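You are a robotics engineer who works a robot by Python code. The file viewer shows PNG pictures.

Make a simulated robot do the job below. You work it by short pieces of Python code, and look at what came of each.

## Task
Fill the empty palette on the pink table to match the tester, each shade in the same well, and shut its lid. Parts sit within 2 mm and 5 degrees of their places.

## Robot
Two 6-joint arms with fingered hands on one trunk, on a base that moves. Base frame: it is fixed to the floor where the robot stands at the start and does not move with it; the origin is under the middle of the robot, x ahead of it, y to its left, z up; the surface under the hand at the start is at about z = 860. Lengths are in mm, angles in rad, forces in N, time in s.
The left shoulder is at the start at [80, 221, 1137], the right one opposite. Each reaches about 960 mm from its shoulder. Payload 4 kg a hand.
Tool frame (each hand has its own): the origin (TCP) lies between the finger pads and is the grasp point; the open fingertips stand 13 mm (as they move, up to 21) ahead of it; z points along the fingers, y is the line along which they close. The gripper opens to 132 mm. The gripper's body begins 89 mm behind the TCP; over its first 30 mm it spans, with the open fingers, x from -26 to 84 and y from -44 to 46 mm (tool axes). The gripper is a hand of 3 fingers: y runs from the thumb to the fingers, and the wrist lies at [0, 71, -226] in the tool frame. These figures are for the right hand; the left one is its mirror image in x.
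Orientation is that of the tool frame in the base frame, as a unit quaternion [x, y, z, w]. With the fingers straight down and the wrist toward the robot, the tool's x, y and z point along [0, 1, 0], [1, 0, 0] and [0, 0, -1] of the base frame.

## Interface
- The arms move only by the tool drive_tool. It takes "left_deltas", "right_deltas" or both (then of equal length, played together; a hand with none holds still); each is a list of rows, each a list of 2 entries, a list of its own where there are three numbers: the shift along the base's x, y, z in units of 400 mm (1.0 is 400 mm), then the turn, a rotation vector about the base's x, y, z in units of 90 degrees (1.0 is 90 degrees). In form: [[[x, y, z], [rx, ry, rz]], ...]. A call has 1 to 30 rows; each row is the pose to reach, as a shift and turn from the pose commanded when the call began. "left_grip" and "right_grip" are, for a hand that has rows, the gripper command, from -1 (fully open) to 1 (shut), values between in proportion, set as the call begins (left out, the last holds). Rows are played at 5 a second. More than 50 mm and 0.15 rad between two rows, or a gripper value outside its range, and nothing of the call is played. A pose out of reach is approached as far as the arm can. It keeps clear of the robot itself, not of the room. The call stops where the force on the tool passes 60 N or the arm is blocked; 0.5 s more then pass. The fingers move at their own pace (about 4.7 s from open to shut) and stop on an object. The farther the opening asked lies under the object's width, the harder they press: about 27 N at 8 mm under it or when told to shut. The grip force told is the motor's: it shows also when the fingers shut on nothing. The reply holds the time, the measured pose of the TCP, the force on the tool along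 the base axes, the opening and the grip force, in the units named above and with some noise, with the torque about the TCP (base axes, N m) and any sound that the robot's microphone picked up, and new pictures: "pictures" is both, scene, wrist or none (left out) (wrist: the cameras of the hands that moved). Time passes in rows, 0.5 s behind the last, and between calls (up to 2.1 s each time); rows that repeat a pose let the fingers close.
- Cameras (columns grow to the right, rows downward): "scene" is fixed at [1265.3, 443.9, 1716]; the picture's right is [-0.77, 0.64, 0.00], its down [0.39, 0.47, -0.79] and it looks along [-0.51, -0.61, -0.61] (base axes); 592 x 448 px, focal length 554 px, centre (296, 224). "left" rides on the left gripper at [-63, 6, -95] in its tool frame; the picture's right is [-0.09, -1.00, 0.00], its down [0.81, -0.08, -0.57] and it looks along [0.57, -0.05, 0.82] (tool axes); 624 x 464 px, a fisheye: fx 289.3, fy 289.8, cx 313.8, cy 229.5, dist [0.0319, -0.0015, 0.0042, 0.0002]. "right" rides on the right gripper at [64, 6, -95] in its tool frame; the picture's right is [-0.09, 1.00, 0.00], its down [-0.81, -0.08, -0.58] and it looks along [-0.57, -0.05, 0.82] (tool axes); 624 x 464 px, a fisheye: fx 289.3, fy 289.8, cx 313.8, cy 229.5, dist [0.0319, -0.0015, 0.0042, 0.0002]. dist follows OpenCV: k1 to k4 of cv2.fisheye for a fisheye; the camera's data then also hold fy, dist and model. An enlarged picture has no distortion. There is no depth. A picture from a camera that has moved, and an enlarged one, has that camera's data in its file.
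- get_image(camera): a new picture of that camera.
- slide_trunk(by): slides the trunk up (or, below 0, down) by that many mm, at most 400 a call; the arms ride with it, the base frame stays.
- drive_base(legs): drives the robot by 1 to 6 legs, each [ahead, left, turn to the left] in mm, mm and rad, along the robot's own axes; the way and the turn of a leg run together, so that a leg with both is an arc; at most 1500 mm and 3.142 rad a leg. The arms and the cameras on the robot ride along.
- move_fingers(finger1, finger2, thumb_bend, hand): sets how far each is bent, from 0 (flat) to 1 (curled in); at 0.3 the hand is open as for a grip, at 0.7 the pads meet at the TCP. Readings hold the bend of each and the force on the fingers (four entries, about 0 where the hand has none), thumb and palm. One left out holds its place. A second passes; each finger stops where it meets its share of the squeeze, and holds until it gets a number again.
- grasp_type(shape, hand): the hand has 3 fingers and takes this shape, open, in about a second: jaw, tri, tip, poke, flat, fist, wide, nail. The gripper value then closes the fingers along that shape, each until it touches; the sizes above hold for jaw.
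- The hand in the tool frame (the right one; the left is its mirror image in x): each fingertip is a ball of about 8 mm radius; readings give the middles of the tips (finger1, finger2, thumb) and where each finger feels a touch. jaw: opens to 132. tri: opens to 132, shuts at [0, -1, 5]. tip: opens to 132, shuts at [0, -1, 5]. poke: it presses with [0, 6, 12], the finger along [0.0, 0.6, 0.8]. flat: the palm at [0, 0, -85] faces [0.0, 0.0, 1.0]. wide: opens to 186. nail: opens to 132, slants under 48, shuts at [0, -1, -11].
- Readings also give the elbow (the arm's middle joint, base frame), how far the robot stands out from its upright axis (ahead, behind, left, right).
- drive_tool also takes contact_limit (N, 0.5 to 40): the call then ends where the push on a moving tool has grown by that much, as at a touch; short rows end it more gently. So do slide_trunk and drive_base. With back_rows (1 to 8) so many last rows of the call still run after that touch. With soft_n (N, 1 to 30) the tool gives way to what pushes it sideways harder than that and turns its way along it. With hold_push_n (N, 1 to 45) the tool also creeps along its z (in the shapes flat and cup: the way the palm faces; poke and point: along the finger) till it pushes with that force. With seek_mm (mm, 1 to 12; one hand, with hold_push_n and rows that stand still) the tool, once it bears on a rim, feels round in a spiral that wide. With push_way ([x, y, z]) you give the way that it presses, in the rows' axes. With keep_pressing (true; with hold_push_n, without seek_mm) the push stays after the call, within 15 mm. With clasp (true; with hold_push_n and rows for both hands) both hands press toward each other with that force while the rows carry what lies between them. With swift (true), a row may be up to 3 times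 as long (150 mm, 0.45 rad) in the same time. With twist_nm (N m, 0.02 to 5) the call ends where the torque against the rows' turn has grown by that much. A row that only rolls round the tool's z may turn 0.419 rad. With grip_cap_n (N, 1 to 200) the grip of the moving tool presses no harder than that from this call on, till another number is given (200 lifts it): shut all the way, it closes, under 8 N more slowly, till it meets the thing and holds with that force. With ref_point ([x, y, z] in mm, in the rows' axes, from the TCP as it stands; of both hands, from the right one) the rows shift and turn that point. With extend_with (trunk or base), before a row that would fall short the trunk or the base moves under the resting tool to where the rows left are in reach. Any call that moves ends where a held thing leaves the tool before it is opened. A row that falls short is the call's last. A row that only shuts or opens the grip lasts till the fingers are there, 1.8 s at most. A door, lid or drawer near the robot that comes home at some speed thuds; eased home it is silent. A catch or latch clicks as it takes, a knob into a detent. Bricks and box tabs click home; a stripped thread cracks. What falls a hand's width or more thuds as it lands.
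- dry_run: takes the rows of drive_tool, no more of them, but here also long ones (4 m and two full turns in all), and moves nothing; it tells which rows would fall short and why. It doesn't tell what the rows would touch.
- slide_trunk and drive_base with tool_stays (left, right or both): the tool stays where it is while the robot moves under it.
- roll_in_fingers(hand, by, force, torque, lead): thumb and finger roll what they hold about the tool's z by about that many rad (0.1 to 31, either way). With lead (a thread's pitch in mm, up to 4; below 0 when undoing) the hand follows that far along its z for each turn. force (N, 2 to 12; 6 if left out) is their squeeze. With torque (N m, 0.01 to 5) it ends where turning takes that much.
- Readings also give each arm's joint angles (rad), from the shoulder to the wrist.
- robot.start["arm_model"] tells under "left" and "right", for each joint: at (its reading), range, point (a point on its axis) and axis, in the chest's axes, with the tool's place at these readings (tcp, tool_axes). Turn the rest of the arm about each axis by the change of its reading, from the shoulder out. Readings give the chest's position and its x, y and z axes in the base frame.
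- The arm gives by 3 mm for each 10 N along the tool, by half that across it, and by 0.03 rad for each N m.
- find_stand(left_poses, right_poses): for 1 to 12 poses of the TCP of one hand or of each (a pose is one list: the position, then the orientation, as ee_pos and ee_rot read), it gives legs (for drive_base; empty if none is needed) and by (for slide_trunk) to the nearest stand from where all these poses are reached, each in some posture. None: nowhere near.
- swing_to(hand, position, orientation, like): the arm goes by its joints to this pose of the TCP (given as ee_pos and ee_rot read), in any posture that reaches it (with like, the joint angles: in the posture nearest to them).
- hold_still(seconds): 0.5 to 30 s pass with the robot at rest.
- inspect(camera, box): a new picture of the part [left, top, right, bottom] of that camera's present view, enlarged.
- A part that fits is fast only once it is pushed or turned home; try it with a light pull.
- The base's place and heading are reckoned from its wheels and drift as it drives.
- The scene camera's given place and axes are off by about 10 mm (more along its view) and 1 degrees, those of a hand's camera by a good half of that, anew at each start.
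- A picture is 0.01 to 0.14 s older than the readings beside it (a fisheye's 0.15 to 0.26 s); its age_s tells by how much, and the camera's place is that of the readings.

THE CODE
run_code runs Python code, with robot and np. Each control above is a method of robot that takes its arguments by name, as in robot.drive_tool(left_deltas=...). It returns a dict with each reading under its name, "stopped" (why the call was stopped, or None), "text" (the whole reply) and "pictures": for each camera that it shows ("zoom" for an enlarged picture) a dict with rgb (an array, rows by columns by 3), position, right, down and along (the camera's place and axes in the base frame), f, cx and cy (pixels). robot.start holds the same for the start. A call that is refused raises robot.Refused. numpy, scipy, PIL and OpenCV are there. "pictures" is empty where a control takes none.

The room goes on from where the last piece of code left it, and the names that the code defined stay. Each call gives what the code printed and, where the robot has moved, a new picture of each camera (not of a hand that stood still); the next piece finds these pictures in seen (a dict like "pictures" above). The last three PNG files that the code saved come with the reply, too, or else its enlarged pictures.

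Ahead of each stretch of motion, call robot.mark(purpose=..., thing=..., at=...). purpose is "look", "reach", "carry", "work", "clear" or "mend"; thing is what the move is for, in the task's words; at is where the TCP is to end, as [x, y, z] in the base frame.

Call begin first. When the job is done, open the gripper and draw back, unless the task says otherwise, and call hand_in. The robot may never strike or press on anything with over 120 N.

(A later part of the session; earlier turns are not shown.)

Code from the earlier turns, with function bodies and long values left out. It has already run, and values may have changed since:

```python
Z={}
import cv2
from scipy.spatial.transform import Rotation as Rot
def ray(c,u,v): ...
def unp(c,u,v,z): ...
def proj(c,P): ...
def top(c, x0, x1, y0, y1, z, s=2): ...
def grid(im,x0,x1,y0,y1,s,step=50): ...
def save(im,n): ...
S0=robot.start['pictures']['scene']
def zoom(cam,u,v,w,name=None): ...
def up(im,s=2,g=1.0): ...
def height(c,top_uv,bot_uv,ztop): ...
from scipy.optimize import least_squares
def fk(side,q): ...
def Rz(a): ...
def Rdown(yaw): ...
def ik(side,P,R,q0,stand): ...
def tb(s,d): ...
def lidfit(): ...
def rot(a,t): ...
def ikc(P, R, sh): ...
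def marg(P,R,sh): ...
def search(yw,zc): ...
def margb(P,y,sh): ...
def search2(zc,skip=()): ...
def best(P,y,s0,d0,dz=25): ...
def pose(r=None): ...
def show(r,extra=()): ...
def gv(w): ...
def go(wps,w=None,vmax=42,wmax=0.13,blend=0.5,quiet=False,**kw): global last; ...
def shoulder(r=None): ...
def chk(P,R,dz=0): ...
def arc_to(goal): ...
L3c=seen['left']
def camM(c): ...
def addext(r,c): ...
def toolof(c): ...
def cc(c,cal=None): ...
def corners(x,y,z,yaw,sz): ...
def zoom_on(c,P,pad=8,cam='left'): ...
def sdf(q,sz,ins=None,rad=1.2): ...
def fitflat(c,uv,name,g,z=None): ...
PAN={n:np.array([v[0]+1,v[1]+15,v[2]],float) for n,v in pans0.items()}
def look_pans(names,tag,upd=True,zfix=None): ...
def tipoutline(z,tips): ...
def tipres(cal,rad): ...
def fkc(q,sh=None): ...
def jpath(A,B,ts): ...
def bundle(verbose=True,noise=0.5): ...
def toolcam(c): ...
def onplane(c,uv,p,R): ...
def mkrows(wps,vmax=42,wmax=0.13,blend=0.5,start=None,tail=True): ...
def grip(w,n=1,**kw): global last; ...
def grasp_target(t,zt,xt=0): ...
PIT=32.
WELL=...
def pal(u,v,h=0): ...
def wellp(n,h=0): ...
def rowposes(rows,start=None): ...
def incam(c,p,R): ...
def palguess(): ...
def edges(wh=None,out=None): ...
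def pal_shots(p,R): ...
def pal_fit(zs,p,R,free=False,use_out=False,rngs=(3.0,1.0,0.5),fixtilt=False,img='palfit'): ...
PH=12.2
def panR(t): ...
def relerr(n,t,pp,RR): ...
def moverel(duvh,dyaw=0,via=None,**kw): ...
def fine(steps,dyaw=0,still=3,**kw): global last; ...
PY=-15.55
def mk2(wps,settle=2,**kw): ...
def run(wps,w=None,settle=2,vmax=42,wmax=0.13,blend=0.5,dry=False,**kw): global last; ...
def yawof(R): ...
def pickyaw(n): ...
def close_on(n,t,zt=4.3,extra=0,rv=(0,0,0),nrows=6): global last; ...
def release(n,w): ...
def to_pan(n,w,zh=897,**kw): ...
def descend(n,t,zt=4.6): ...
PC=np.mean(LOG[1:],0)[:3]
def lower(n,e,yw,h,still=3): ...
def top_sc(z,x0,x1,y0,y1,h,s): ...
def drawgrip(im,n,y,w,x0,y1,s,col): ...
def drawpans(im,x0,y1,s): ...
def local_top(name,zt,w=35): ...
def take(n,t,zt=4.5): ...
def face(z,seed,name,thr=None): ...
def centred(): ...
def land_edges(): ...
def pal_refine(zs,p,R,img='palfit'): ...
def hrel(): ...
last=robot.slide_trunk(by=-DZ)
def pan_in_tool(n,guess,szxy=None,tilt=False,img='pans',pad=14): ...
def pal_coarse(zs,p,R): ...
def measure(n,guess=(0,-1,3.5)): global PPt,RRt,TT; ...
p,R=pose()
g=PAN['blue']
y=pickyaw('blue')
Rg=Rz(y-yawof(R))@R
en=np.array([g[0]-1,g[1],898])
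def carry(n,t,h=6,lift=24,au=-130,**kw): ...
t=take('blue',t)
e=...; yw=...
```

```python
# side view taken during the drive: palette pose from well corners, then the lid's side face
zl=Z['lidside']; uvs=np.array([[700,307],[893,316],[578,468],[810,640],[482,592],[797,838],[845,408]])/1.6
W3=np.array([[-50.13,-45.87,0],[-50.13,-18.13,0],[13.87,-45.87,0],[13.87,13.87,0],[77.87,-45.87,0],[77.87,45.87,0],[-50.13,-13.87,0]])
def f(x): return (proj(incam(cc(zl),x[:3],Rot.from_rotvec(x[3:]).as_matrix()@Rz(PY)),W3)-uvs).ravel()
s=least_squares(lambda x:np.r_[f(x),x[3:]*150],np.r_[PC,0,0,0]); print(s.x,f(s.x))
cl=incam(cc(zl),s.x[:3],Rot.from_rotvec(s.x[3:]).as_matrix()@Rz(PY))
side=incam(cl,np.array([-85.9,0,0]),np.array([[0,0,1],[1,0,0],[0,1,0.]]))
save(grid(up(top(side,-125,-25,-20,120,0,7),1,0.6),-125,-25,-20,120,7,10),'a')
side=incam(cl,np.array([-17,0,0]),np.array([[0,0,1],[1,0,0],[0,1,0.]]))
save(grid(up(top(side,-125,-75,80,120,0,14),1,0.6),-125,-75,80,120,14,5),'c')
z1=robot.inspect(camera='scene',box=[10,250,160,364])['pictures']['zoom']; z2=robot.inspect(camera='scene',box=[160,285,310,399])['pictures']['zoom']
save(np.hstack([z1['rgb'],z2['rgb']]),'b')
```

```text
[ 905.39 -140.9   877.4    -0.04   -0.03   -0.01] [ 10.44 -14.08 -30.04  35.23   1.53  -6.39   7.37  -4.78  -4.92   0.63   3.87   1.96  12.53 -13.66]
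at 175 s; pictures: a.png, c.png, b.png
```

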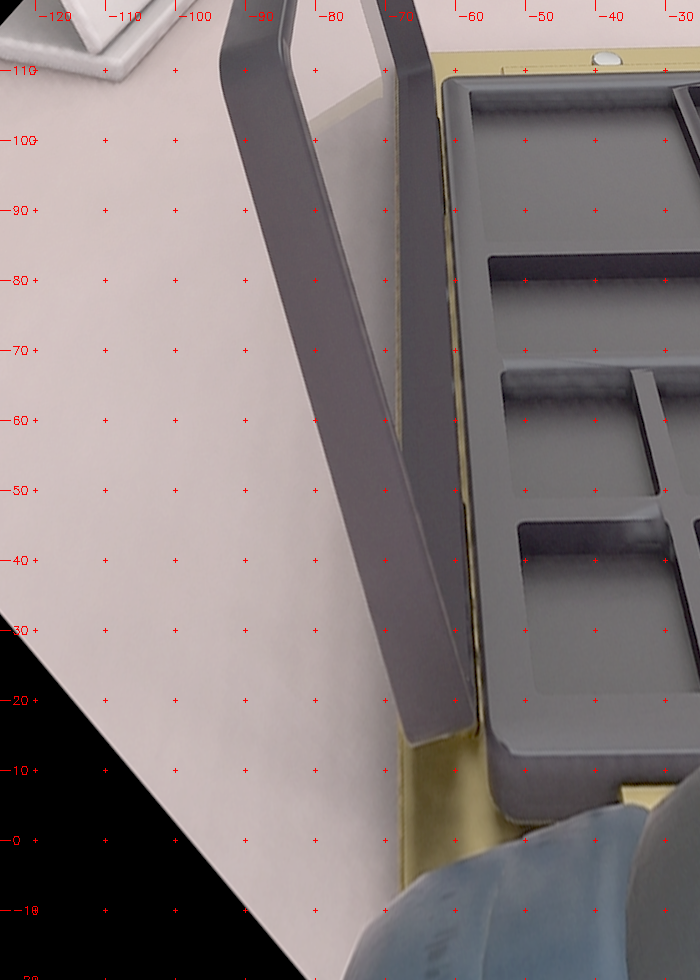

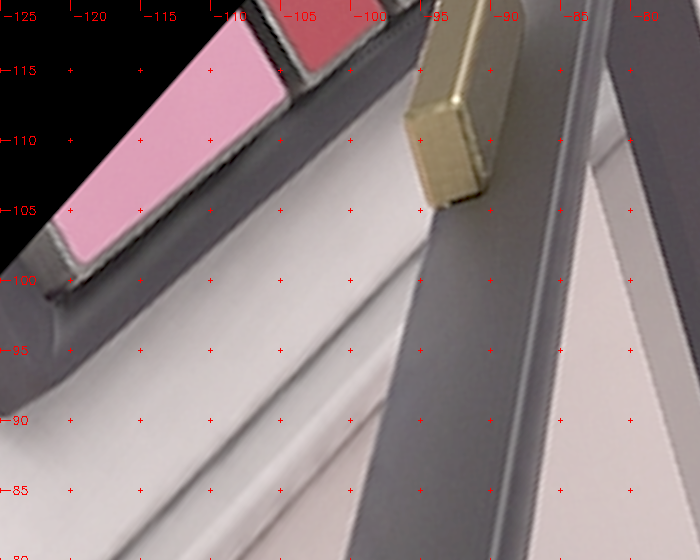

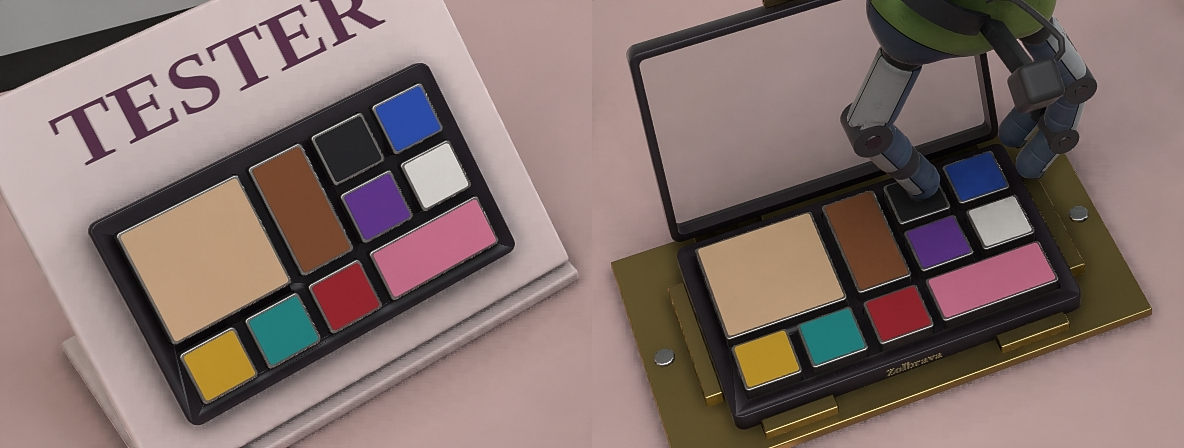

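```python
W3[1]=[-77.87,-18.13,0]
s=least_squares(lambda x:np.r_[f(x),x[3:]*150],np.r_[PC,0,0,0]); print(s.x,f(s.x))
cl=incam(cc(zl),s.x[:3],Rot.from_rotvec(s.x[3:]).as_matrix()@Rz(PY))
side=incam(cl,np.array([-85.9,0,0]),np.array([[0,0,1],[1,0,0],[0,1,0.]]))
save(grid(up(top(side,-125,-25,-20,120,0,7),1,0.6),-125,-25,-20,120,7,10),'a')
side=incam(cl,np.array([-17,0,0]),np.array([[0,0,1],[1,0,0],[0,1,0.]]))
save(grid(up(top(side,-125,-75,85,125,0,14),1,0.6),-125,-75,85,125,14,5),'c')
```

```text
[ 917.22 -142.9   872.34   -0.     -0.      0.01] [-0.08  0.73  2.04 -0.62 -0.08 -0.39 -0.77  0.18  0.45 -0.28  0.45  0.   -2.04  0.34]
at 175 s; pictures: a.png, c.png
```

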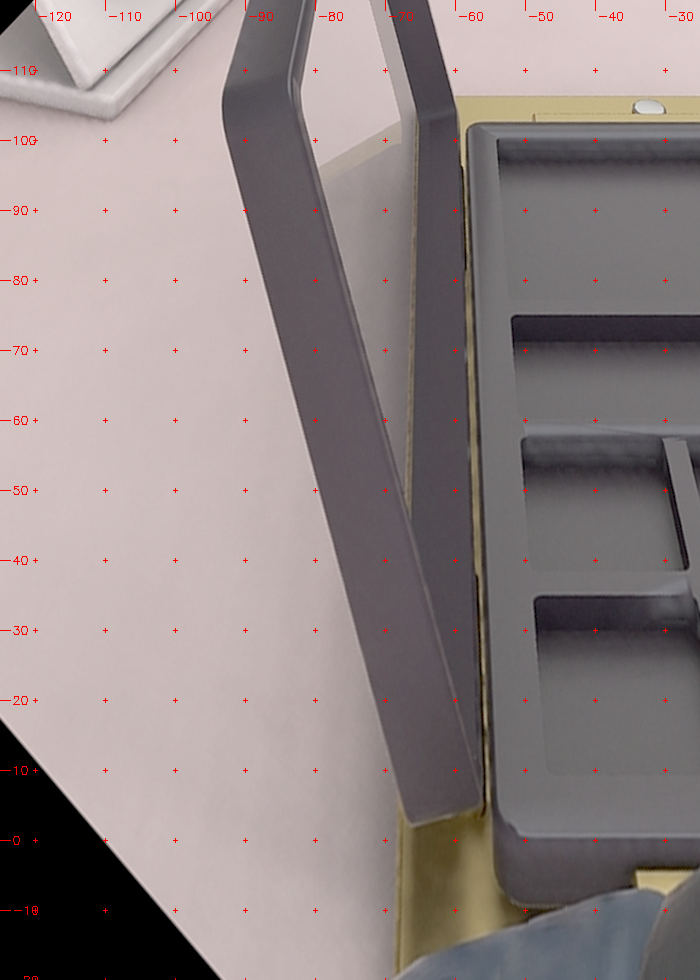

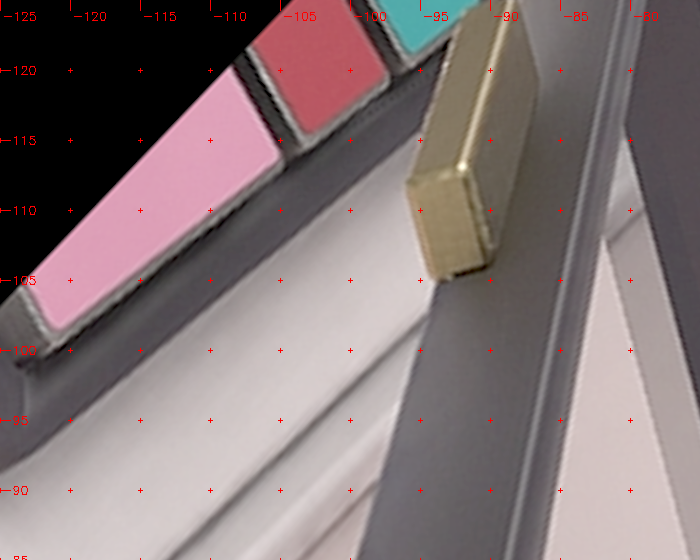

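```python
tc=toolcam(L3c)
def onx(u,v,x): d=ray(tc,u,v); return tc['position']+d*(x-tc['position'][0])/d[0]
print('finger knuckles',onx(217,200,-23),onx(143,263,-24),'thumb',onx(402,264,-6),onx(486,307,-12))
HG=np.array([-56.7,1.5])
def lidpt(th,r,n): a=np.radians(th); return HG+r*np.array([np.cos(a),np.sin(a)])+n*np.array([-np.sin(a),np.cos(a)])
def toolpose(fc,tau,w,u=0):
    a=np.radians(tau); zd=np.array([-np.sin(a),-np.cos(a)]); yd=np.array([-np.cos(a),np.sin(a)]); q=fc-(w/2+7.2)*yd-5.2*zd
    return pal(u,q[0],q[1]),Rdown(PY-90)@rot([1,0,0],-a)
for u in(0,45):
  for dz in(0,70,135):
    print('u',u,'dz',dz)
    for th,taus in[(105,(15,25,35)),(75,(25,35,45)),(45,(35,45,55)),(12,(40,50,60)),(0,(5,15,25))]:
        print('   ',th,[(ta,chk(*toolpose(lidpt(th,100,17),ta,22,u),dz)[2]) for ta in taus])
    print('    above',[(ta,chk(*toolpose(lidpt(105,150,17),ta,22,u),dz)[2]) for ta in (15,25,35)])
```

```text
finger knuckles [-23.    32.87 -15.14] [-24.    42.13 -46.66] thumb [ -6.   -28.8  -18.64] [-12.   -48.4  -43.04]
u 0 dz 0
    105 [(15, -0.279), (25, -0.18), (35, -0.058)]
    75 [(25, -0.209), (35, -0.094), (45, 0.035)]
    45 [(35, -0.042), (45, 0.074), (55, 0.189)]
    12 [(40, 0.147), (50, 0.247), (60, 0.334)]
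    0 [(5, -0.134), (15, -0.047), (25, 0.052)]
    above [(15, -0.391), (25, -0.303), (35, -0.188)]
u 0 dz 70
    105 [(15, -0.102), (25, 0.009), (35, 0.139)]
    75 [(25, -0.016), (35, 0.107), (45, 0.239)]
    45 [(35, 0.162), (45, 0.278), (55, 0.387)]
    12 [(40, 0.351), (50, 0.448), (60, 0.526)]
    0 [(5, 0.036), (15, 0.138), (25, 0.249)]
    above [(15, -0.222), (25, -0.118), (35, 0.007)]
u 0 dz 135
    105 [(15, 0.074), (25, 0.192), (35, 0.326)]
    75 [(25, 0.165), (35, 0.294), (45, 0.427)]
    45 [(35, 0.35), (45, 0.467), (55, 0.571)]
    12 [(40, 0.542), (50, 0.638), (60, 0.711)]
    0 [(5, 0.205), (15, 0.317), (25, 0.435)]
    above [(15, -0.055), (25, 0.058), (35, 0.19)]
u 45 dz 0
    105 [(15, -0.217), (25, -0.13), (35, -0.022)]
    75 [(25, -0.163), (35, -0.062), (45, 0.054)]
    45 [(35, -0.017), (45, 0.087), (55, 0.193)]
    12 [(40, 0.159), (50, 0.251), (60, 0.336)]
    0 [(5, -0.082), (15, -0.007), (25, 0.079)]
    above [(15, -0.325), (25, -0.247), (35, -0.145)]
u 45 dz 70
    105 [(15, -0.043), (25, 0.056), (35, 0.172)]
    75 [(25, 0.024), (35, 0.133), (45, 0.252)]
    45 [(35, 0.181), (45, 0.287), (55, 0.389)]
    12 [(40, 0.361), (50, 0.452), (60, 0.53)]
    0 [(5, 0.087), (15, 0.177), (25, 0.274)]
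    above [(15, -0.16), (25, -0.069), (35, 0.043)]
u 45 dz 135
    105 [(15, 0.134), (25, 0.239), (35, 0.36)]
    75 [(25, 0.204), (35, 0.32), (45, 0.44)]
    45 [(35, 0.369), (45, 0.476), (55, 0.575)]
    12 [(40, 0.556), (50, 0.647), (60, 0.607)]
    0 [(5, 0.26), (15, 0.359), (25, 0.464)]
    above [(15, 0.006), (25, 0.106), (35, 0.224)]
at 175 s; pictures: none, as the robot has not moved
```

```python
WL=26
def chains(fc,tau,w=WL):
    a=np.radians(tau); zd=np.array([-np.sin(a),-np.cos(a)]); yd=np.array([-np.cos(a),np.sin(a)]); q=fc-(w/2+7.2)*yd-5.2*zd; k=(w-23)/2
    F=[(w/2+7.2,5.2,7.6),(32.9+k*.8,-15,9),(42+k*.5,-46.7,10.5),(28,-89,11)]; T=[(-w/2-8.8,4.2,8.5),(-33-k*.8,-17,9.3),(-48.4-k*.5,-43,11),(-30,-89,12)]
    cv=lambda C:[(q+y*yd+z*zd,r) for y,z,r in C]; return cv(F),cv(T)
def dist(C,th):
    a=np.radians(th); best=1e9
    for (p0,r0),(p1,r1) in zip(C[:-1],C[1:]):
        for s_ in np.linspace(0,1,12):
            p=p0+(p1-p0)*s_-HG; q=np.array([p@[np.cos(a),np.sin(a)],p@[-np.sin(a),np.cos(a)]])
            for c,h in(([56.7,3.65],[54,5.15]),([114.3,6.8],[3.7,2])):
                d=abs(q-c)-h; best=min(best,np.linalg.norm(np.maximum(d,0))+min(d.max(),0)-(r0+(r1-r0)*s_))
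    return best
PLAN=[(105,152,20,27),(105,128,20,24),(105,106,20,22)]+[(th,r,17,ta) for th,r,ta in[(98,105,23),(90,104,24),(75,103,28),(60,102,35),(45,101,42),(30,99,48),(20,98,51),(13,98,50),(8,100,38),(4.5,103,25),(2.5,104,15)]]
im=np.full((900,1100,3),255,np.uint8); px=lambda p:(int((p[0]+150)*3.4),int((235-p[1])*3.4))
cv2.rectangle(im,px((-54,0)),px((54,-10.3)),(0,0,0),1); cv2.rectangle(im,px((-70,-10.3)),px((70,-14.5)),(160,130,0),1); cv2.line(im,px((-150,-14.5)),px((170,-14.5)),(200,100,100),1)
for i,(th,r,n,ta) in enumerate(PLAN):
    fc=lidpt(th,r,n); F,T=chains(fc,ta); free=[a for a in np.arange(th,th-25,-.5) if dist(T,a)>0]; lo=next((a for a in np.arange(th,th-25,-.5) if dist(T,a)<0),None)
    print((th,r,ta),'finger %.1f thumb %.1f'%(dist(F,th),dist(T,th)),'lid rests on thumb at',lo,'thumb',T[0][0],'lowest %.1f'%min(p[1]-r_ for p,r_ in T),chk(*toolpose(fc,ta,WL),135)[2])
    if i in(0,2,6,10,13):
        col=[(255,0,0),(0,160,0),(0,0,255),(200,0,200),(0,150,150)][(0,2,6,10,13).index(i)]
        for C in(F,T):
            for p,r_ in C: cv2.circle(im,px(p),int(r_*3.4),col,1)
            cv2.polylines(im,[np.array([px(p) for p,_ in C])],False,col,1)
        cv2.polylines(im,[np.array([px(lidpt(th,*q)) for q in[(2.7,-1.5),(110.7,-1.5),(110.7,4.8),(118,4.8),(118,8.8),(2.7,8.8)]])],True,col,1)
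save(im,'a')
```

```text
(105, 152, 27) finger 28.2 thumb 8.9 lid rests on thumb at 99.0 thumb [-77.48 124.97] lowest 116.5 0.083
(105, 128, 24) finger 7.4 thumb 3.3 lid rests on thumb at 103.0 thumb [-70.37 103.79] lowest 95.3 0.109
(105, 106, 22) finger 2.3 thumb 4.1 lid rests on thumb at 102.0 thumb [-64.14  83.91] lowest 75.4 0.143
(98, 105, 23) finger 0.6 thumb 9.5 lid rests on thumb at 91.5 thumb [-49.1   87.62] lowest 79.1 0.14
(90, 104, 24) finger 0.6 thumb 11.8 lid rests on thumb at 82.0 thumb [-34.92  89.33] lowest 80.8 0.145
(75, 103, 28) finger 0.6 thumb 14.1 lid rests on thumb at 66.5 thumb [-8.91 86.56] lowest 78.1 0.197
(60, 102, 35) finger 0.6 thumb 14.9 lid rests on thumb at 51.5 thumb [14.56 75.06] lowest 66.6 0.31
(45, 101, 42) finger 0.6 thumb 14.9 lid rests on thumb at 36.5 thumb [34.58 57.58] lowest 49.1 0.434
(30, 99, 48) finger 0.6 thumb 13.9 lid rests on thumb at 22.5 thumb [49.38 35.18] lowest 26.7 0.551
(20, 98, 51) finger 0.6 thumb 12.5 lid rests on thumb at 13.0 thumb [56.78 18.98] lowest 10.5 0.618
(13, 98, 50) finger 0.6 thumb 11.3 lid rests on thumb at 5.0 thumb [62.73  8.58] lowest 0.1 0.639
(8, 100, 38) finger 0.6 thumb 12.5 lid rests on thumb at None thumb [73.67  7.18] lowest -1.3 0.545
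(4.5, 103, 25) finger 0.6 thumb 14.8 lid rests on thumb at None thumb [83.14  9.69] lowest 1.2 0.416
(2.5, 104, 15) finger 0.6 thumb 17.9 lid rests on thumb at None thumb [87.29 13.12] lowest 4.6 0.309
at 175 s; pictures: a.png
```

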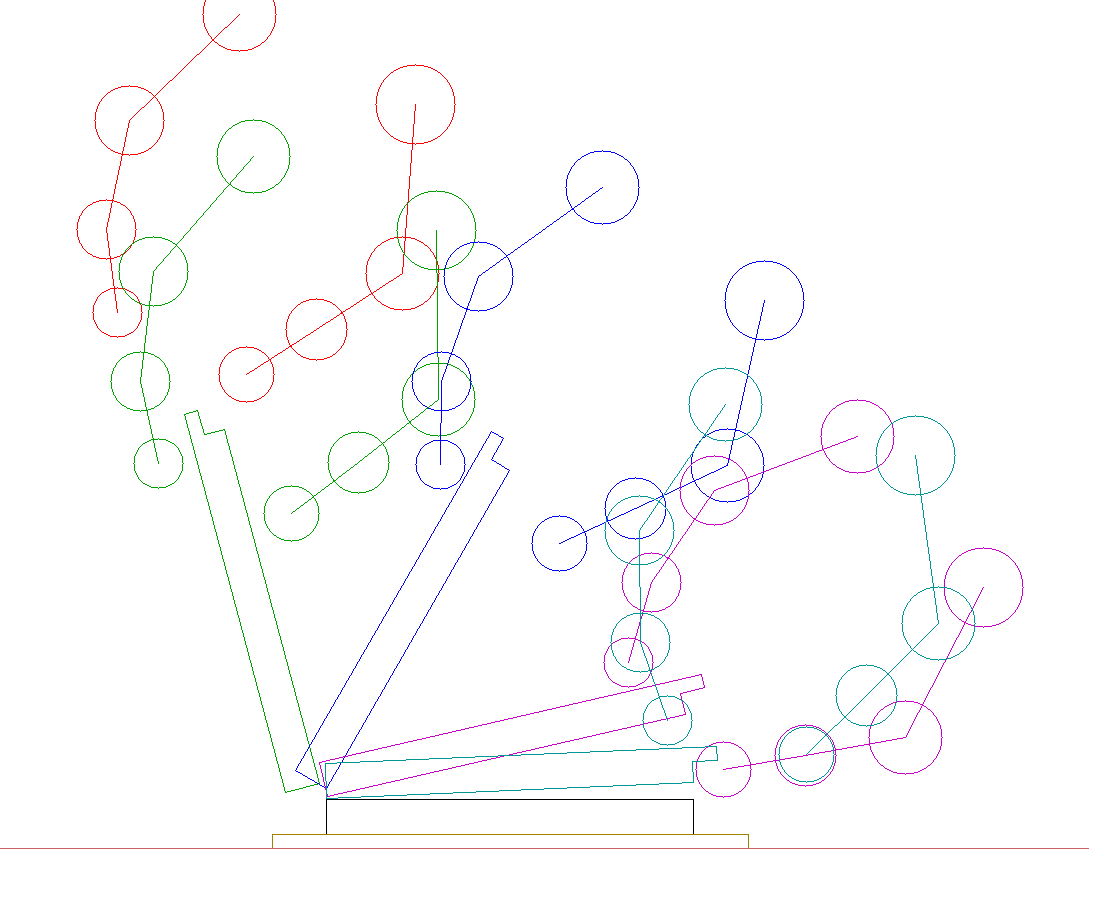

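```python
TP=[toolpose(lidpt(th,r,n),ta,WL) for th,r,n,ta in PLAN]
robot.mark(purpose='reach',thing='lid',at=TP[2][0].round().tolist())
last=robot.slide_trunk(by=135); show(last)
run([(pal(-28,-62,150),Rdown(PY-125)@rot([1,0,0],np.radians(-22))),TP[0]],vmax=30,settle=1)
c=robot.get_image(camera='left')['pictures']['left']; im=c['rgb'].copy(); cw=cc(c)
for u in(-85.9,-17,17,85.9):
    P=np.array([pal(u,*lidpt(105,*q)) for q in([(2.7,-1.5),(110.7,-1.5),(110.7,8.8),(2.7,8.8)] if abs(u)>20 else [(110.7,4.8),(118,4.8),(118,8.8),(110.7,8.8)])])
    for q in proj(cw,P): cv2.circle(im,(int(q[0]),int(q[1])),2,(255,0,0),-1)
save(up(im,2),'a')
```

```text
t 176.9 stop None pos [ 847.9 -161.  1028.9] yaw 164.63 z-axis [0.0, 0.0, -1.0] F [-1.4, 0.0, 0.8] gap 36.6 gf 0.0 q [1.295, -0.098, 0.0, 1.95, -0.548, -1.414, -2.244] chest [584.8, 397.9, 1573.6]
15 rows; min margin 0.082 | every row is in reach
t 180.3 stop None pos [ 892.5 -241.1 1016.3] yaw -105.37 z-axis [-0.117, -0.432, -0.894] F [-0.4, 0.5, 0.5] gap 36.6 gf 0.1 q [1.501, 0.192, 0.0, 1.595, -0.187, -1.936, -0.895] chest [585.3, 398.2, 1572.4]
   target [ 892.12 -239.81 1013.4 ]
at 180 s; pictures: scene, right, left, a.png
```

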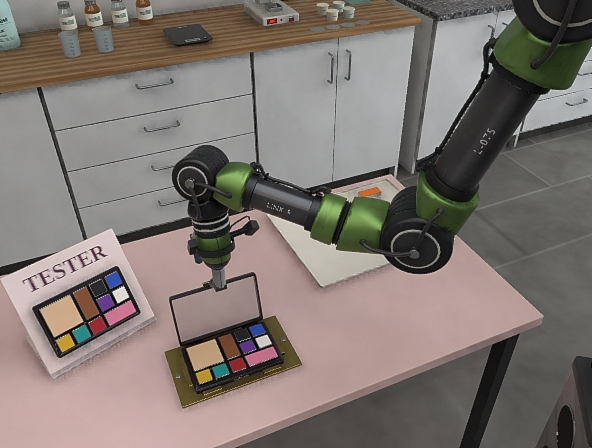

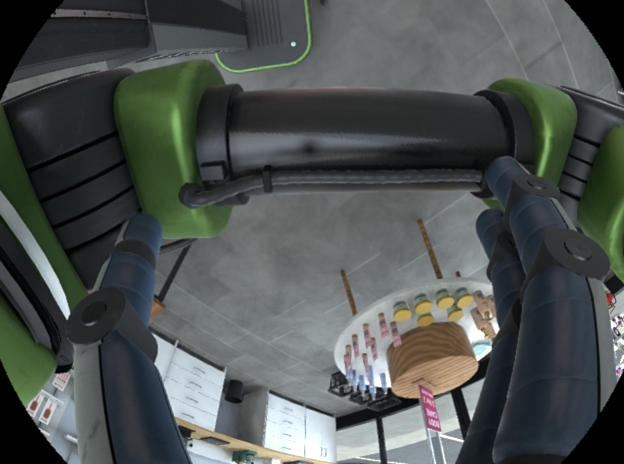

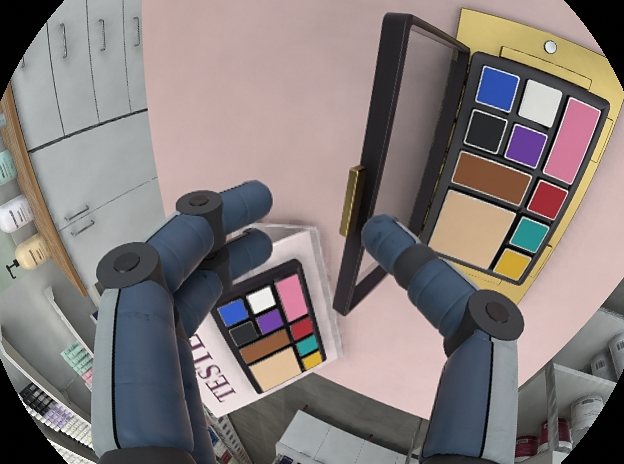

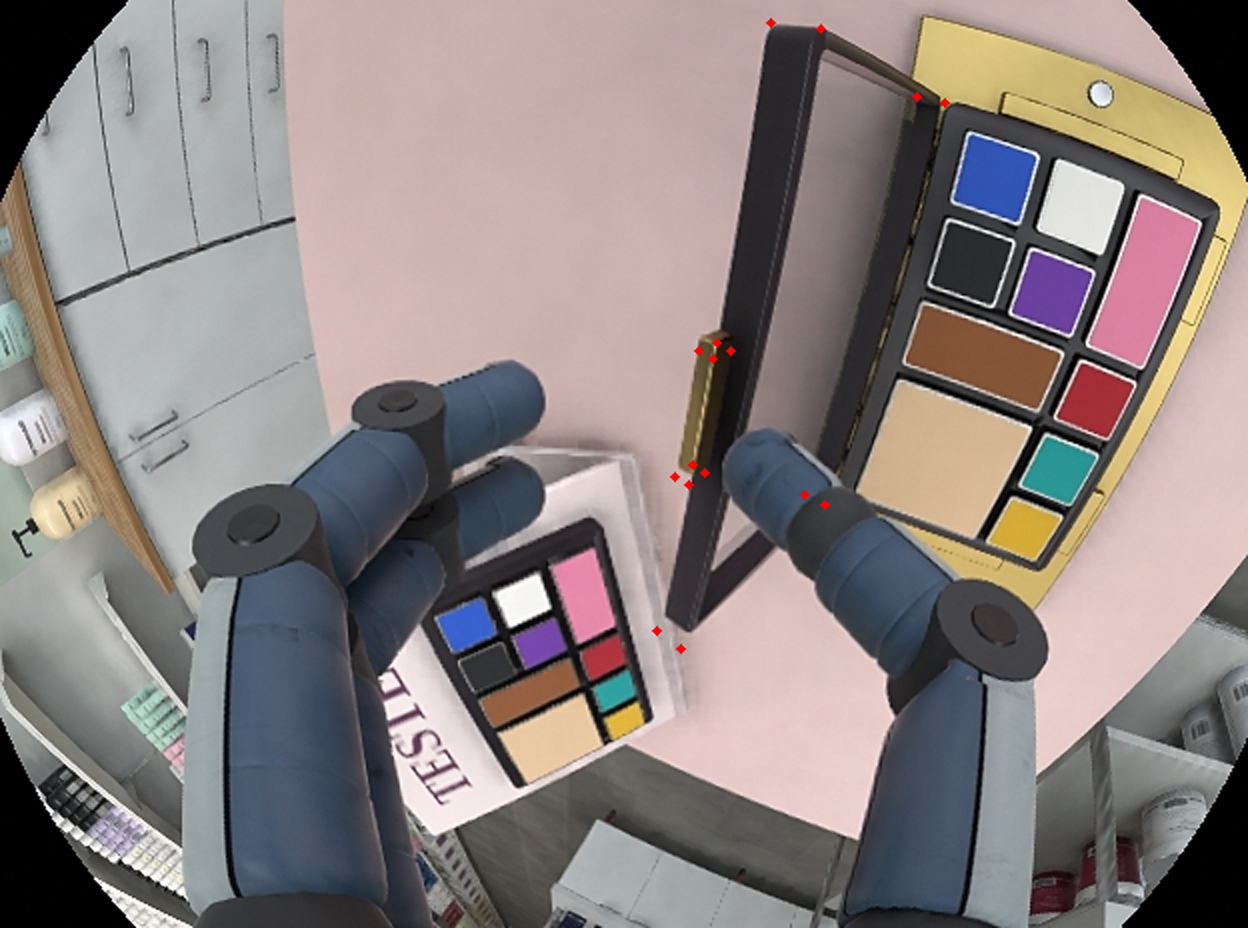

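```python
last['left_ee_pos']=((np.array(last['left_ee_pos'])+TP[0][0])/2).tolist()
run(TP[1:3],vmax=16,settle=0); print(last['left_touch'] if 'left_touch' in last else None)
assert np.linalg.norm(last['left_contact_force'])<3
robot.mark(purpose='work',thing='lid',at=TP[-1][0].round().tolist())
last['left_ee_pos']=((np.array(last['left_ee_pos'])+TP[2][0])/2).tolist()
run(TP[3:8],w=WL,vmax=13,settle=0); show(last,['left_touch','left_finger forces'])
print([l for l in last['text'].split('\n') if not l.startswith(('left_','right_'))])
```

```text
5 rows; min margin 0.079 | every row is in reach
t 181.7 stop None pos [ 894.6 -227.7  970.6] yaw -105.61 z-axis [-0.1, -0.367, -0.925] F [0.5, -0.9, 0.8] gap 36.6 gf 0.0 q [1.491, 0.192, 0.0, 1.471, -0.237, -1.861, -0.885] chest [585.3, 398.3, 1572.4]
   target [ 895.4  -228.04  970.76]
None
10 rows; min margin 0.137 | left hand would fall short: row 10 (row 10: joint 1 at its end (1 is at the shoulder); short by 4.0 mm and 0.017 rad; no clear posture reaches the last pose from here; it does with the base -71.0 mm ahead and 71.0 to the left; it does with the tool turned by [0.244, -0.07, 0.0] rad about the base axes; with extend_with the robot looks for a place from which the rows are in reach)
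Traceback (most recent call last):
  File "code88", line 7, in <module>
    run(TP[3:8],w=WL,vmax=13,settle=0); show(last,['left_touch','left_finger forces'])
    ~~~^^^^^^^^^^^^^^^^^^^^^^^^^^^^^^^
  File "code40", line 17, in run
    if 'short' in d: raise RuntimeError('short')
                     ^^^^^^^^^^^^^^^^^^^^^^^^^^^
RuntimeError: short
at 182 s; pictures: scene, left
```

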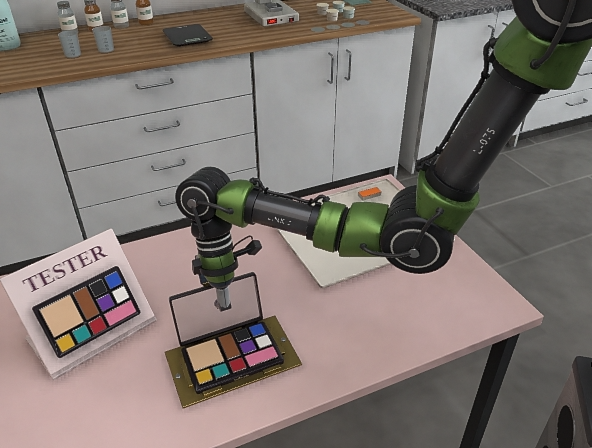

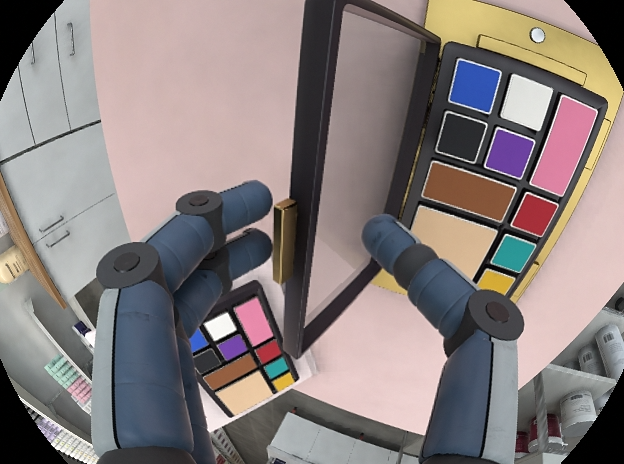

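```python
PLAN2=[(th,r,17,ta) for th,r,ta in[(98,105,23),(90,104,24),(75,103,27),(60,102,31),(45,99,32),(30,95,32),(20,92,32),(12,92,31),(7,95,28),(4.5,99,22),(2.5,103,14)]]
TP2=[]
for th,r,n,ta in PLAN2:
    fc=lidpt(th,r,n); F,T=chains(fc,ta); lo=next((a for a in np.arange(th,th-25,-.5) if dist(T,a)<0),None); tp=toolpose(fc,ta,WL); TP2.append(tp); q,_,m=chk(*tp)
    print((th,r,ta),'finger %.1f thumb %.1f'%(dist(F,th),dist(T,th)),'rests at',lo,'thumb',T[0][0],'lowest %.1f'%min(p[1]-r_ for p,r_ in T),m,'J1 %.3f'%(q[0]+2.491))
run(TP2,vmax=13,settle=0,dry=True)
```

```text
(98, 105, 23) finger 0.6 thumb 9.5 rests at 91.5 thumb [-49.1   87.62] lowest 79.1 0.136 J1 1.514
(90, 104, 24) finger 0.6 thumb 11.8 rests at 82.0 thumb [-34.92  89.33] lowest 80.8 0.141 J1 1.547
(75, 103, 27) finger 0.6 thumb 14.3 rests at 66.5 thumb [-8.59 87.21] lowest 78.7 0.18 J1 1.622
(60, 102, 31) finger 0.6 thumb 15.0 rests at 51.5 thumb [16.09 77.56] lowest 69.1 0.255 J1 1.712
(45, 99, 32) finger 0.6 thumb 13.7 rests at 37.5 thumb [37.43 62.12] lowest 53.6 0.314 J1 1.772
(30, 95, 32) finger 0.6 thumb 10.3 rests at 23.5 thumb [53.22 42.31] lowest 33.8 0.375 J1 1.810
(20, 92, 32) finger 0.6 thumb 7.6 rests at 14.0 thumb [60.09 27.53] lowest 19.0 0.42 J1 1.828
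(12, 92, 31) finger 0.6 thumb 7.3 rests at 7.5 thumb [66.27 16.48] lowest 8.0 0.445 J1 1.832
(7, 95, 28) finger 0.6 thumb 7.8 rests at None thumb [73.07 11.12] lowest 2.6 0.433 J1 1.817
(4.5, 99, 22) finger 0.6 thumb 11.4 rests at None thumb [79.98 11.41] lowest 2.9 0.375 J1 1.771
(2.5, 103, 14) finger 0.6 thumb 17.1 rests at None thumb [86.45 13.79] lowest 5.3 0.293 J1 1.705
17 rows; min margin 0.137 | every row is in reach
at 182 s; pictures: scene
```

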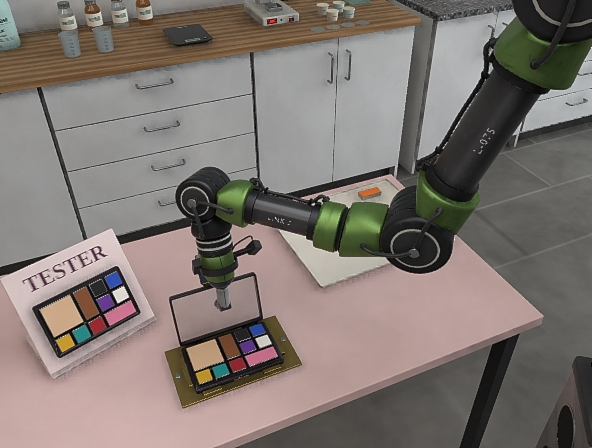

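```python
robot.mark(purpose='work',thing='lid',at=TP2[-1][0].round().tolist())
run(TP2[:6],w=WL,vmax=14,settle=0); show(last,['left_touch','left_finger forces'])
def other(): print([l for l in last['text'].split('\n') if not l.startswith(('left_','right_','chest','stands','trunk','robot x','left joints'))])
other()
```

```text
11 rows; min margin 0.138 | every row is in reach
t 184.3 stop None pos [ 927.2 -113.   931.5] yaw -105.58 z-axis [-0.148, -0.511, -0.847] F [-0.1, -0.4, 0.3] gap 25.2 gf 0.0 q [1.82, -0.031, 0.0, 1.607, -0.124, -1.634, -1.176] chest [585.5, 398.4, 1572.9]
   target [ 927.49 -112.69  932.22]
t 184.3 stop None pos [ 927.2 -113.   931.5] yaw -105.58 z-axis [-0.148, -0.511, -0.847] F [-0.1, -0.4, 0.3] gap 25.2 gf 0.0 q [1.82, -0.031, 0.0, 1.607, -0.124, -1.634, -1.176] chest [585.5, 398.4, 1572.9]
    left_touch None
    left_finger forces [0.0, 0.1, 0.0, 0.0, 0.0, 0.1]
['time: 184.3']
at 184 s; pictures: scene, left
```

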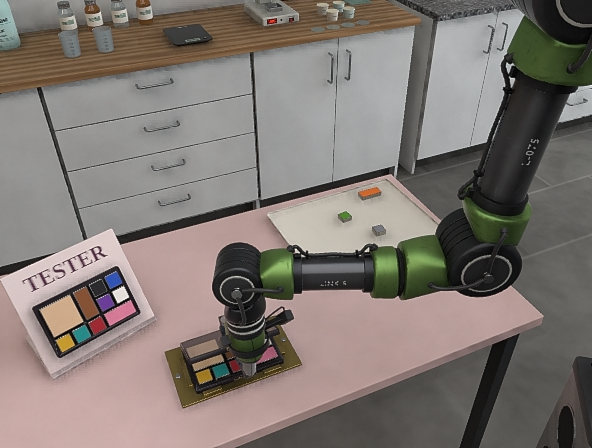

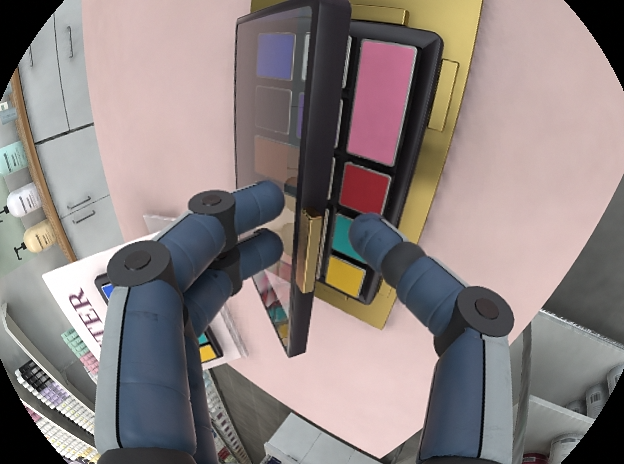

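```python
run(TP2[6:],vmax=10,wmax=0.09,settle=0); show(last,['left_touch','left_finger forces']); other()
```

```text
8 rows; min margin 0.295 | every row is in reach
t 186.2 stop None pos [935.6 -84.1 898.4] yaw -105.69 z-axis [-0.059, -0.236, -0.97] F [-0.5, -0.8, -0.4] gap 25.2 gf 0.1 q [1.714, 0.026, 0.0, 1.468, -0.398, -1.71, -1.073] chest [585.5, 398.1, 1572.9]
   target [935.36 -84.4  897.93]
t 186.2 stop None pos [935.6 -84.1 898.4] yaw -105.69 z-axis [-0.059, -0.236, -0.97] F [-0.5, -0.8, -0.4] gap 25.2 gf 0.1 q [1.714, 0.026, 0.0, 1.468, -0.398, -1.71, -1.073] chest [585.5, 398.1, 1572.9]
    left_touch None
    left_finger forces [0.1, 0.0, 0.0, 0.0, 0.0, 0.0]
['time: 186.2', 'heard: click']
at 186 s; pictures: scene, left
```

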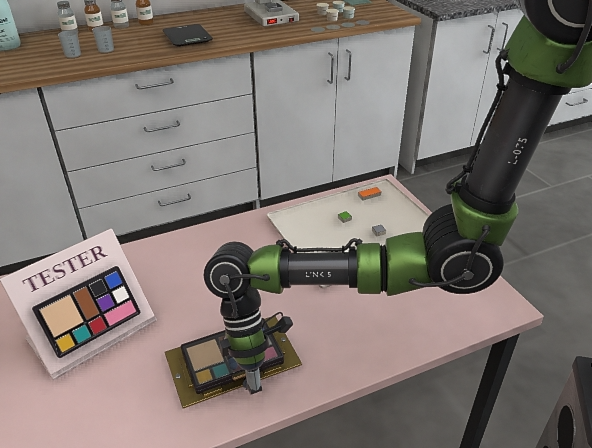

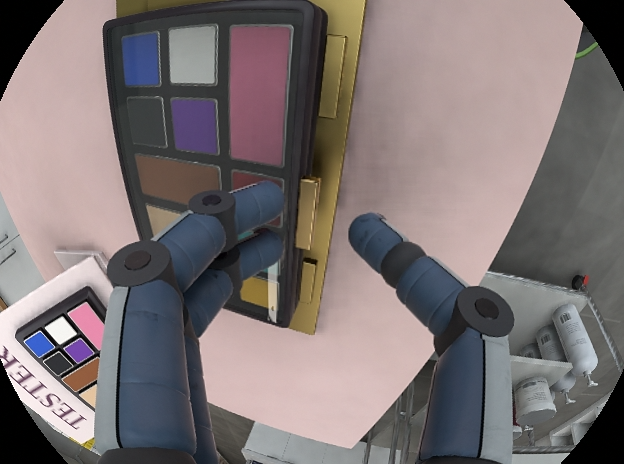

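```python
save(up(zoom('scene',205,378,50)['rgb'],2,0.55),'a')
save(up(zoom('scene',277,358,50)['rgb'],2,0.55),'b')
```

```text
at 186 s; pictures: a.png, b.png
```

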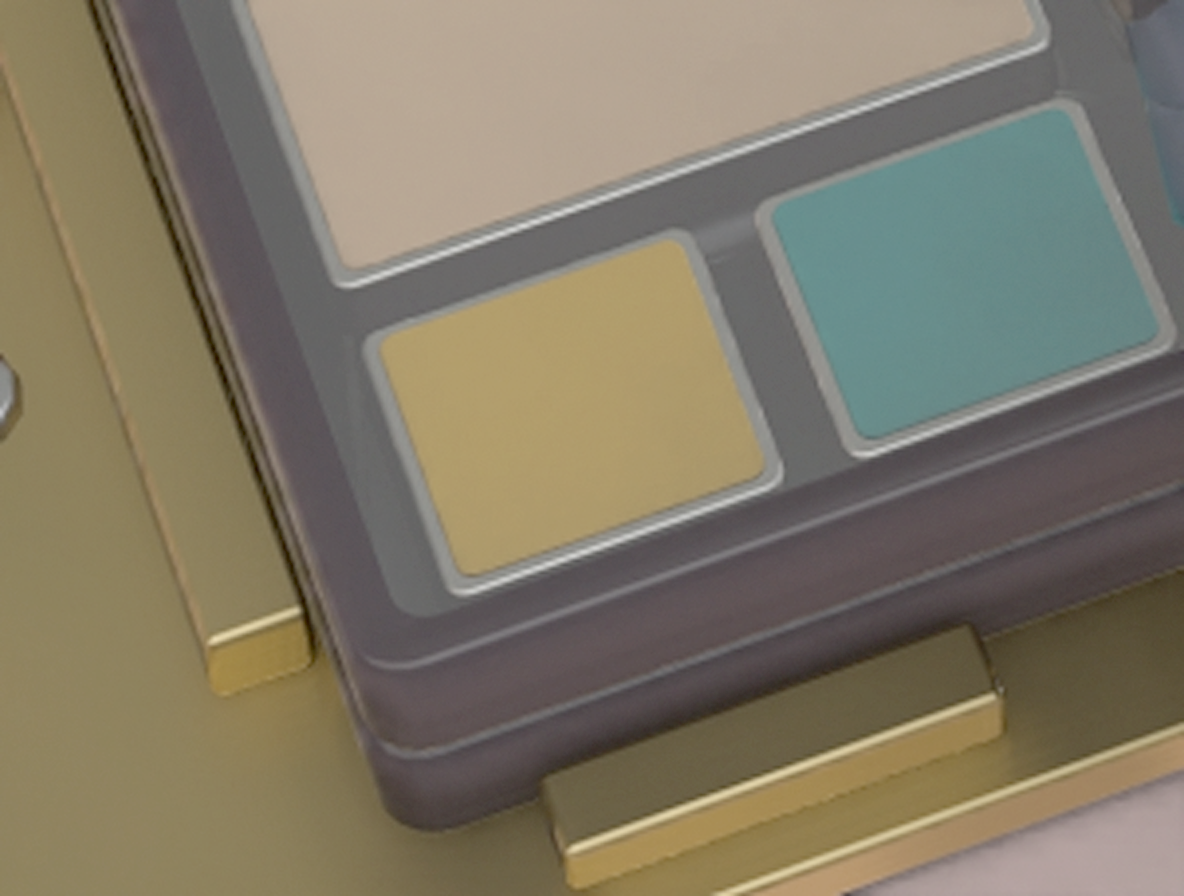

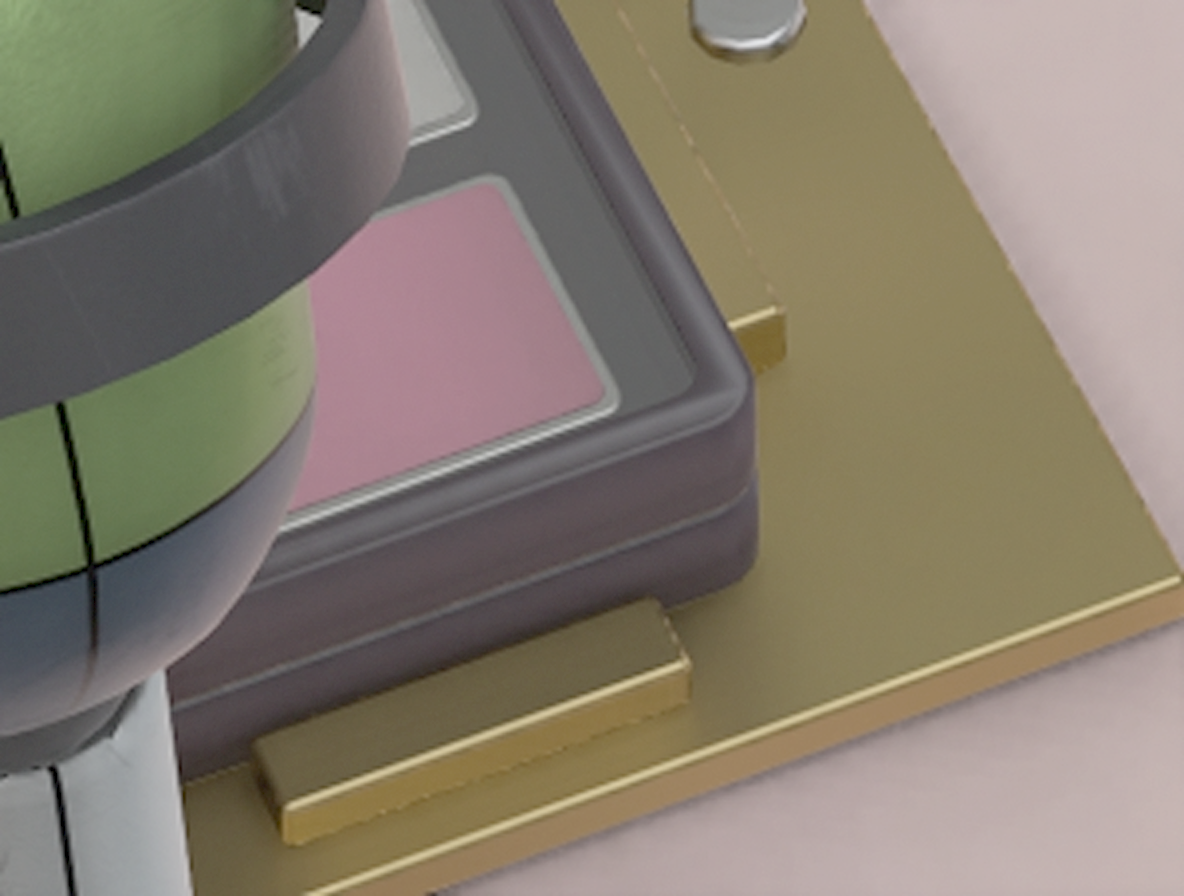

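```python
zA=zoom('scene',205,378,50)
robot.mark(purpose='work',thing='lid',at=[936,-84,893])
last=robot.drive_tool(left_deltas=[[[0,0,-k/400],[0,0,0]] for k in(1.5,3,4.2,5.4,6.5,7.5)],contact_limit=6); show(last,['left_touch','left_finger forces']); other()
zB=zoom('scene',205,378,50)
save(up(np.hstack([zA['rgb'][270:430,150:330],zB['rgb'][270:430,150:330]]),3.5,0.55),'a')
```

```text
t 187.6 stop None pos [934.5 -83.8 895.1] yaw -105.70 z-axis [-0.059, -0.238, -0.969] F [-1.2, 0.7, 6.0] gap 25.4 gf 0.1 q [1.714, 0.03, 0.0, 1.45, -0.396, -1.695, -1.068] chest [584.9, 398.6, 1573.6]
    left_touch [[-14.0, 19.5, 14.0], [9.3, 20.1, 14.5], None]
    left_finger forces [2.4, 2.7, 0.0, 0.1, 0.0, 0.0]
['time: 187.6']
at 188 s; pictures: scene, left, a.png
```

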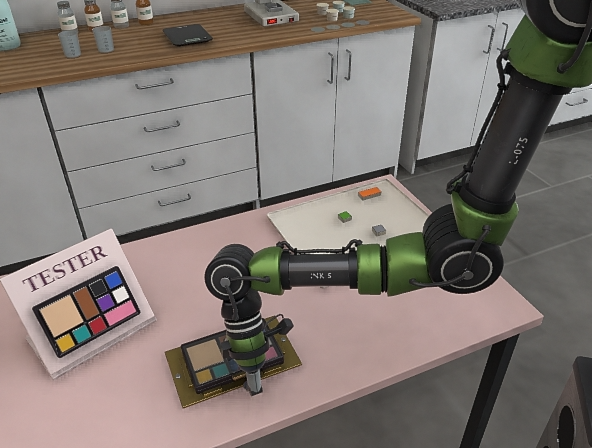

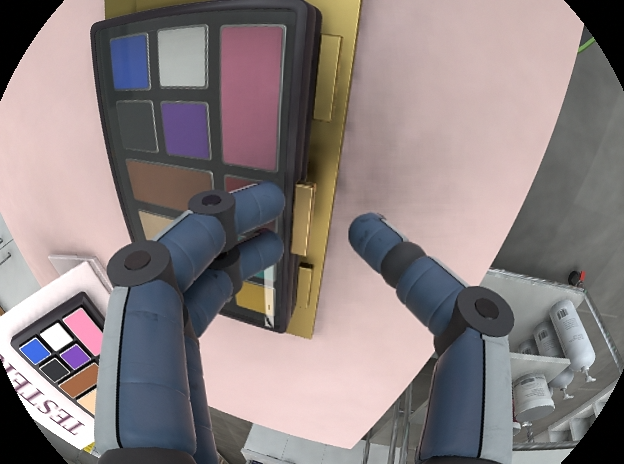

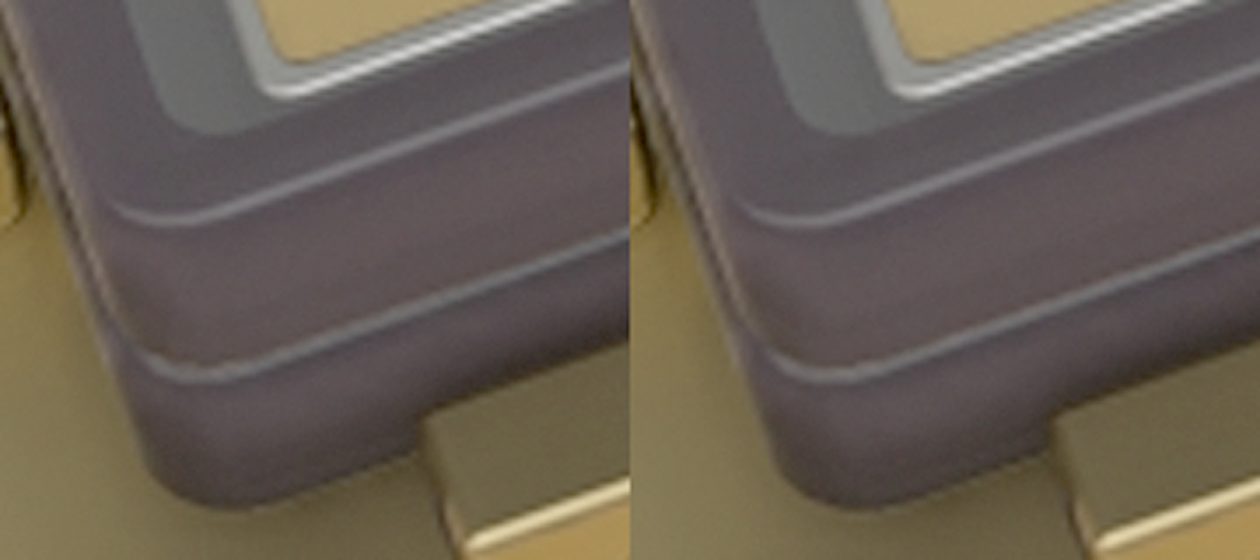

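```python
p,R=pose(); end=np.array([740,-130,1010.])
robot.mark(purpose='clear',thing='lid',at=end.tolist())
run([(p+[0,0,45],R),(end,Rdown(-125)@rot([1,0,0],np.radians(-32)))],w=132,vmax=[15,17],settle=0,grip_cap_n=200); other()
z1=robot.inspect(camera='scene',box=[10,250,160,364])['pictures']['zoom']; z2=robot.inspect(camera='scene',box=[160,300,310,414])['pictures']['zoom']
save(np.hstack([z1['rgb'],z2['rgb']]),'a')
save(np.hstack([S0['rgb'],robot.get_image(camera='scene')['pictures']['scene']['rgb']]),'b')
```

```text
17 rows; min margin 0.143 | every row is in reach
t 191.5 stop None pos [ 740.1 -129.2 1007. ] yaw -124.66 z-axis [-0.307, -0.424, -0.852] F [-0.6, 0.0, 0.5] gap 131.7 gf 0.1 q [1.36, -0.257, 0.0, 2.04, -0.129, -1.861, -1.08] chest [585.8, 398.9, 1573.8]
   target [ 740. -130. 1010.]
['time: 191.5']
at 192 s; pictures: scene, left, a.png, b.png
```

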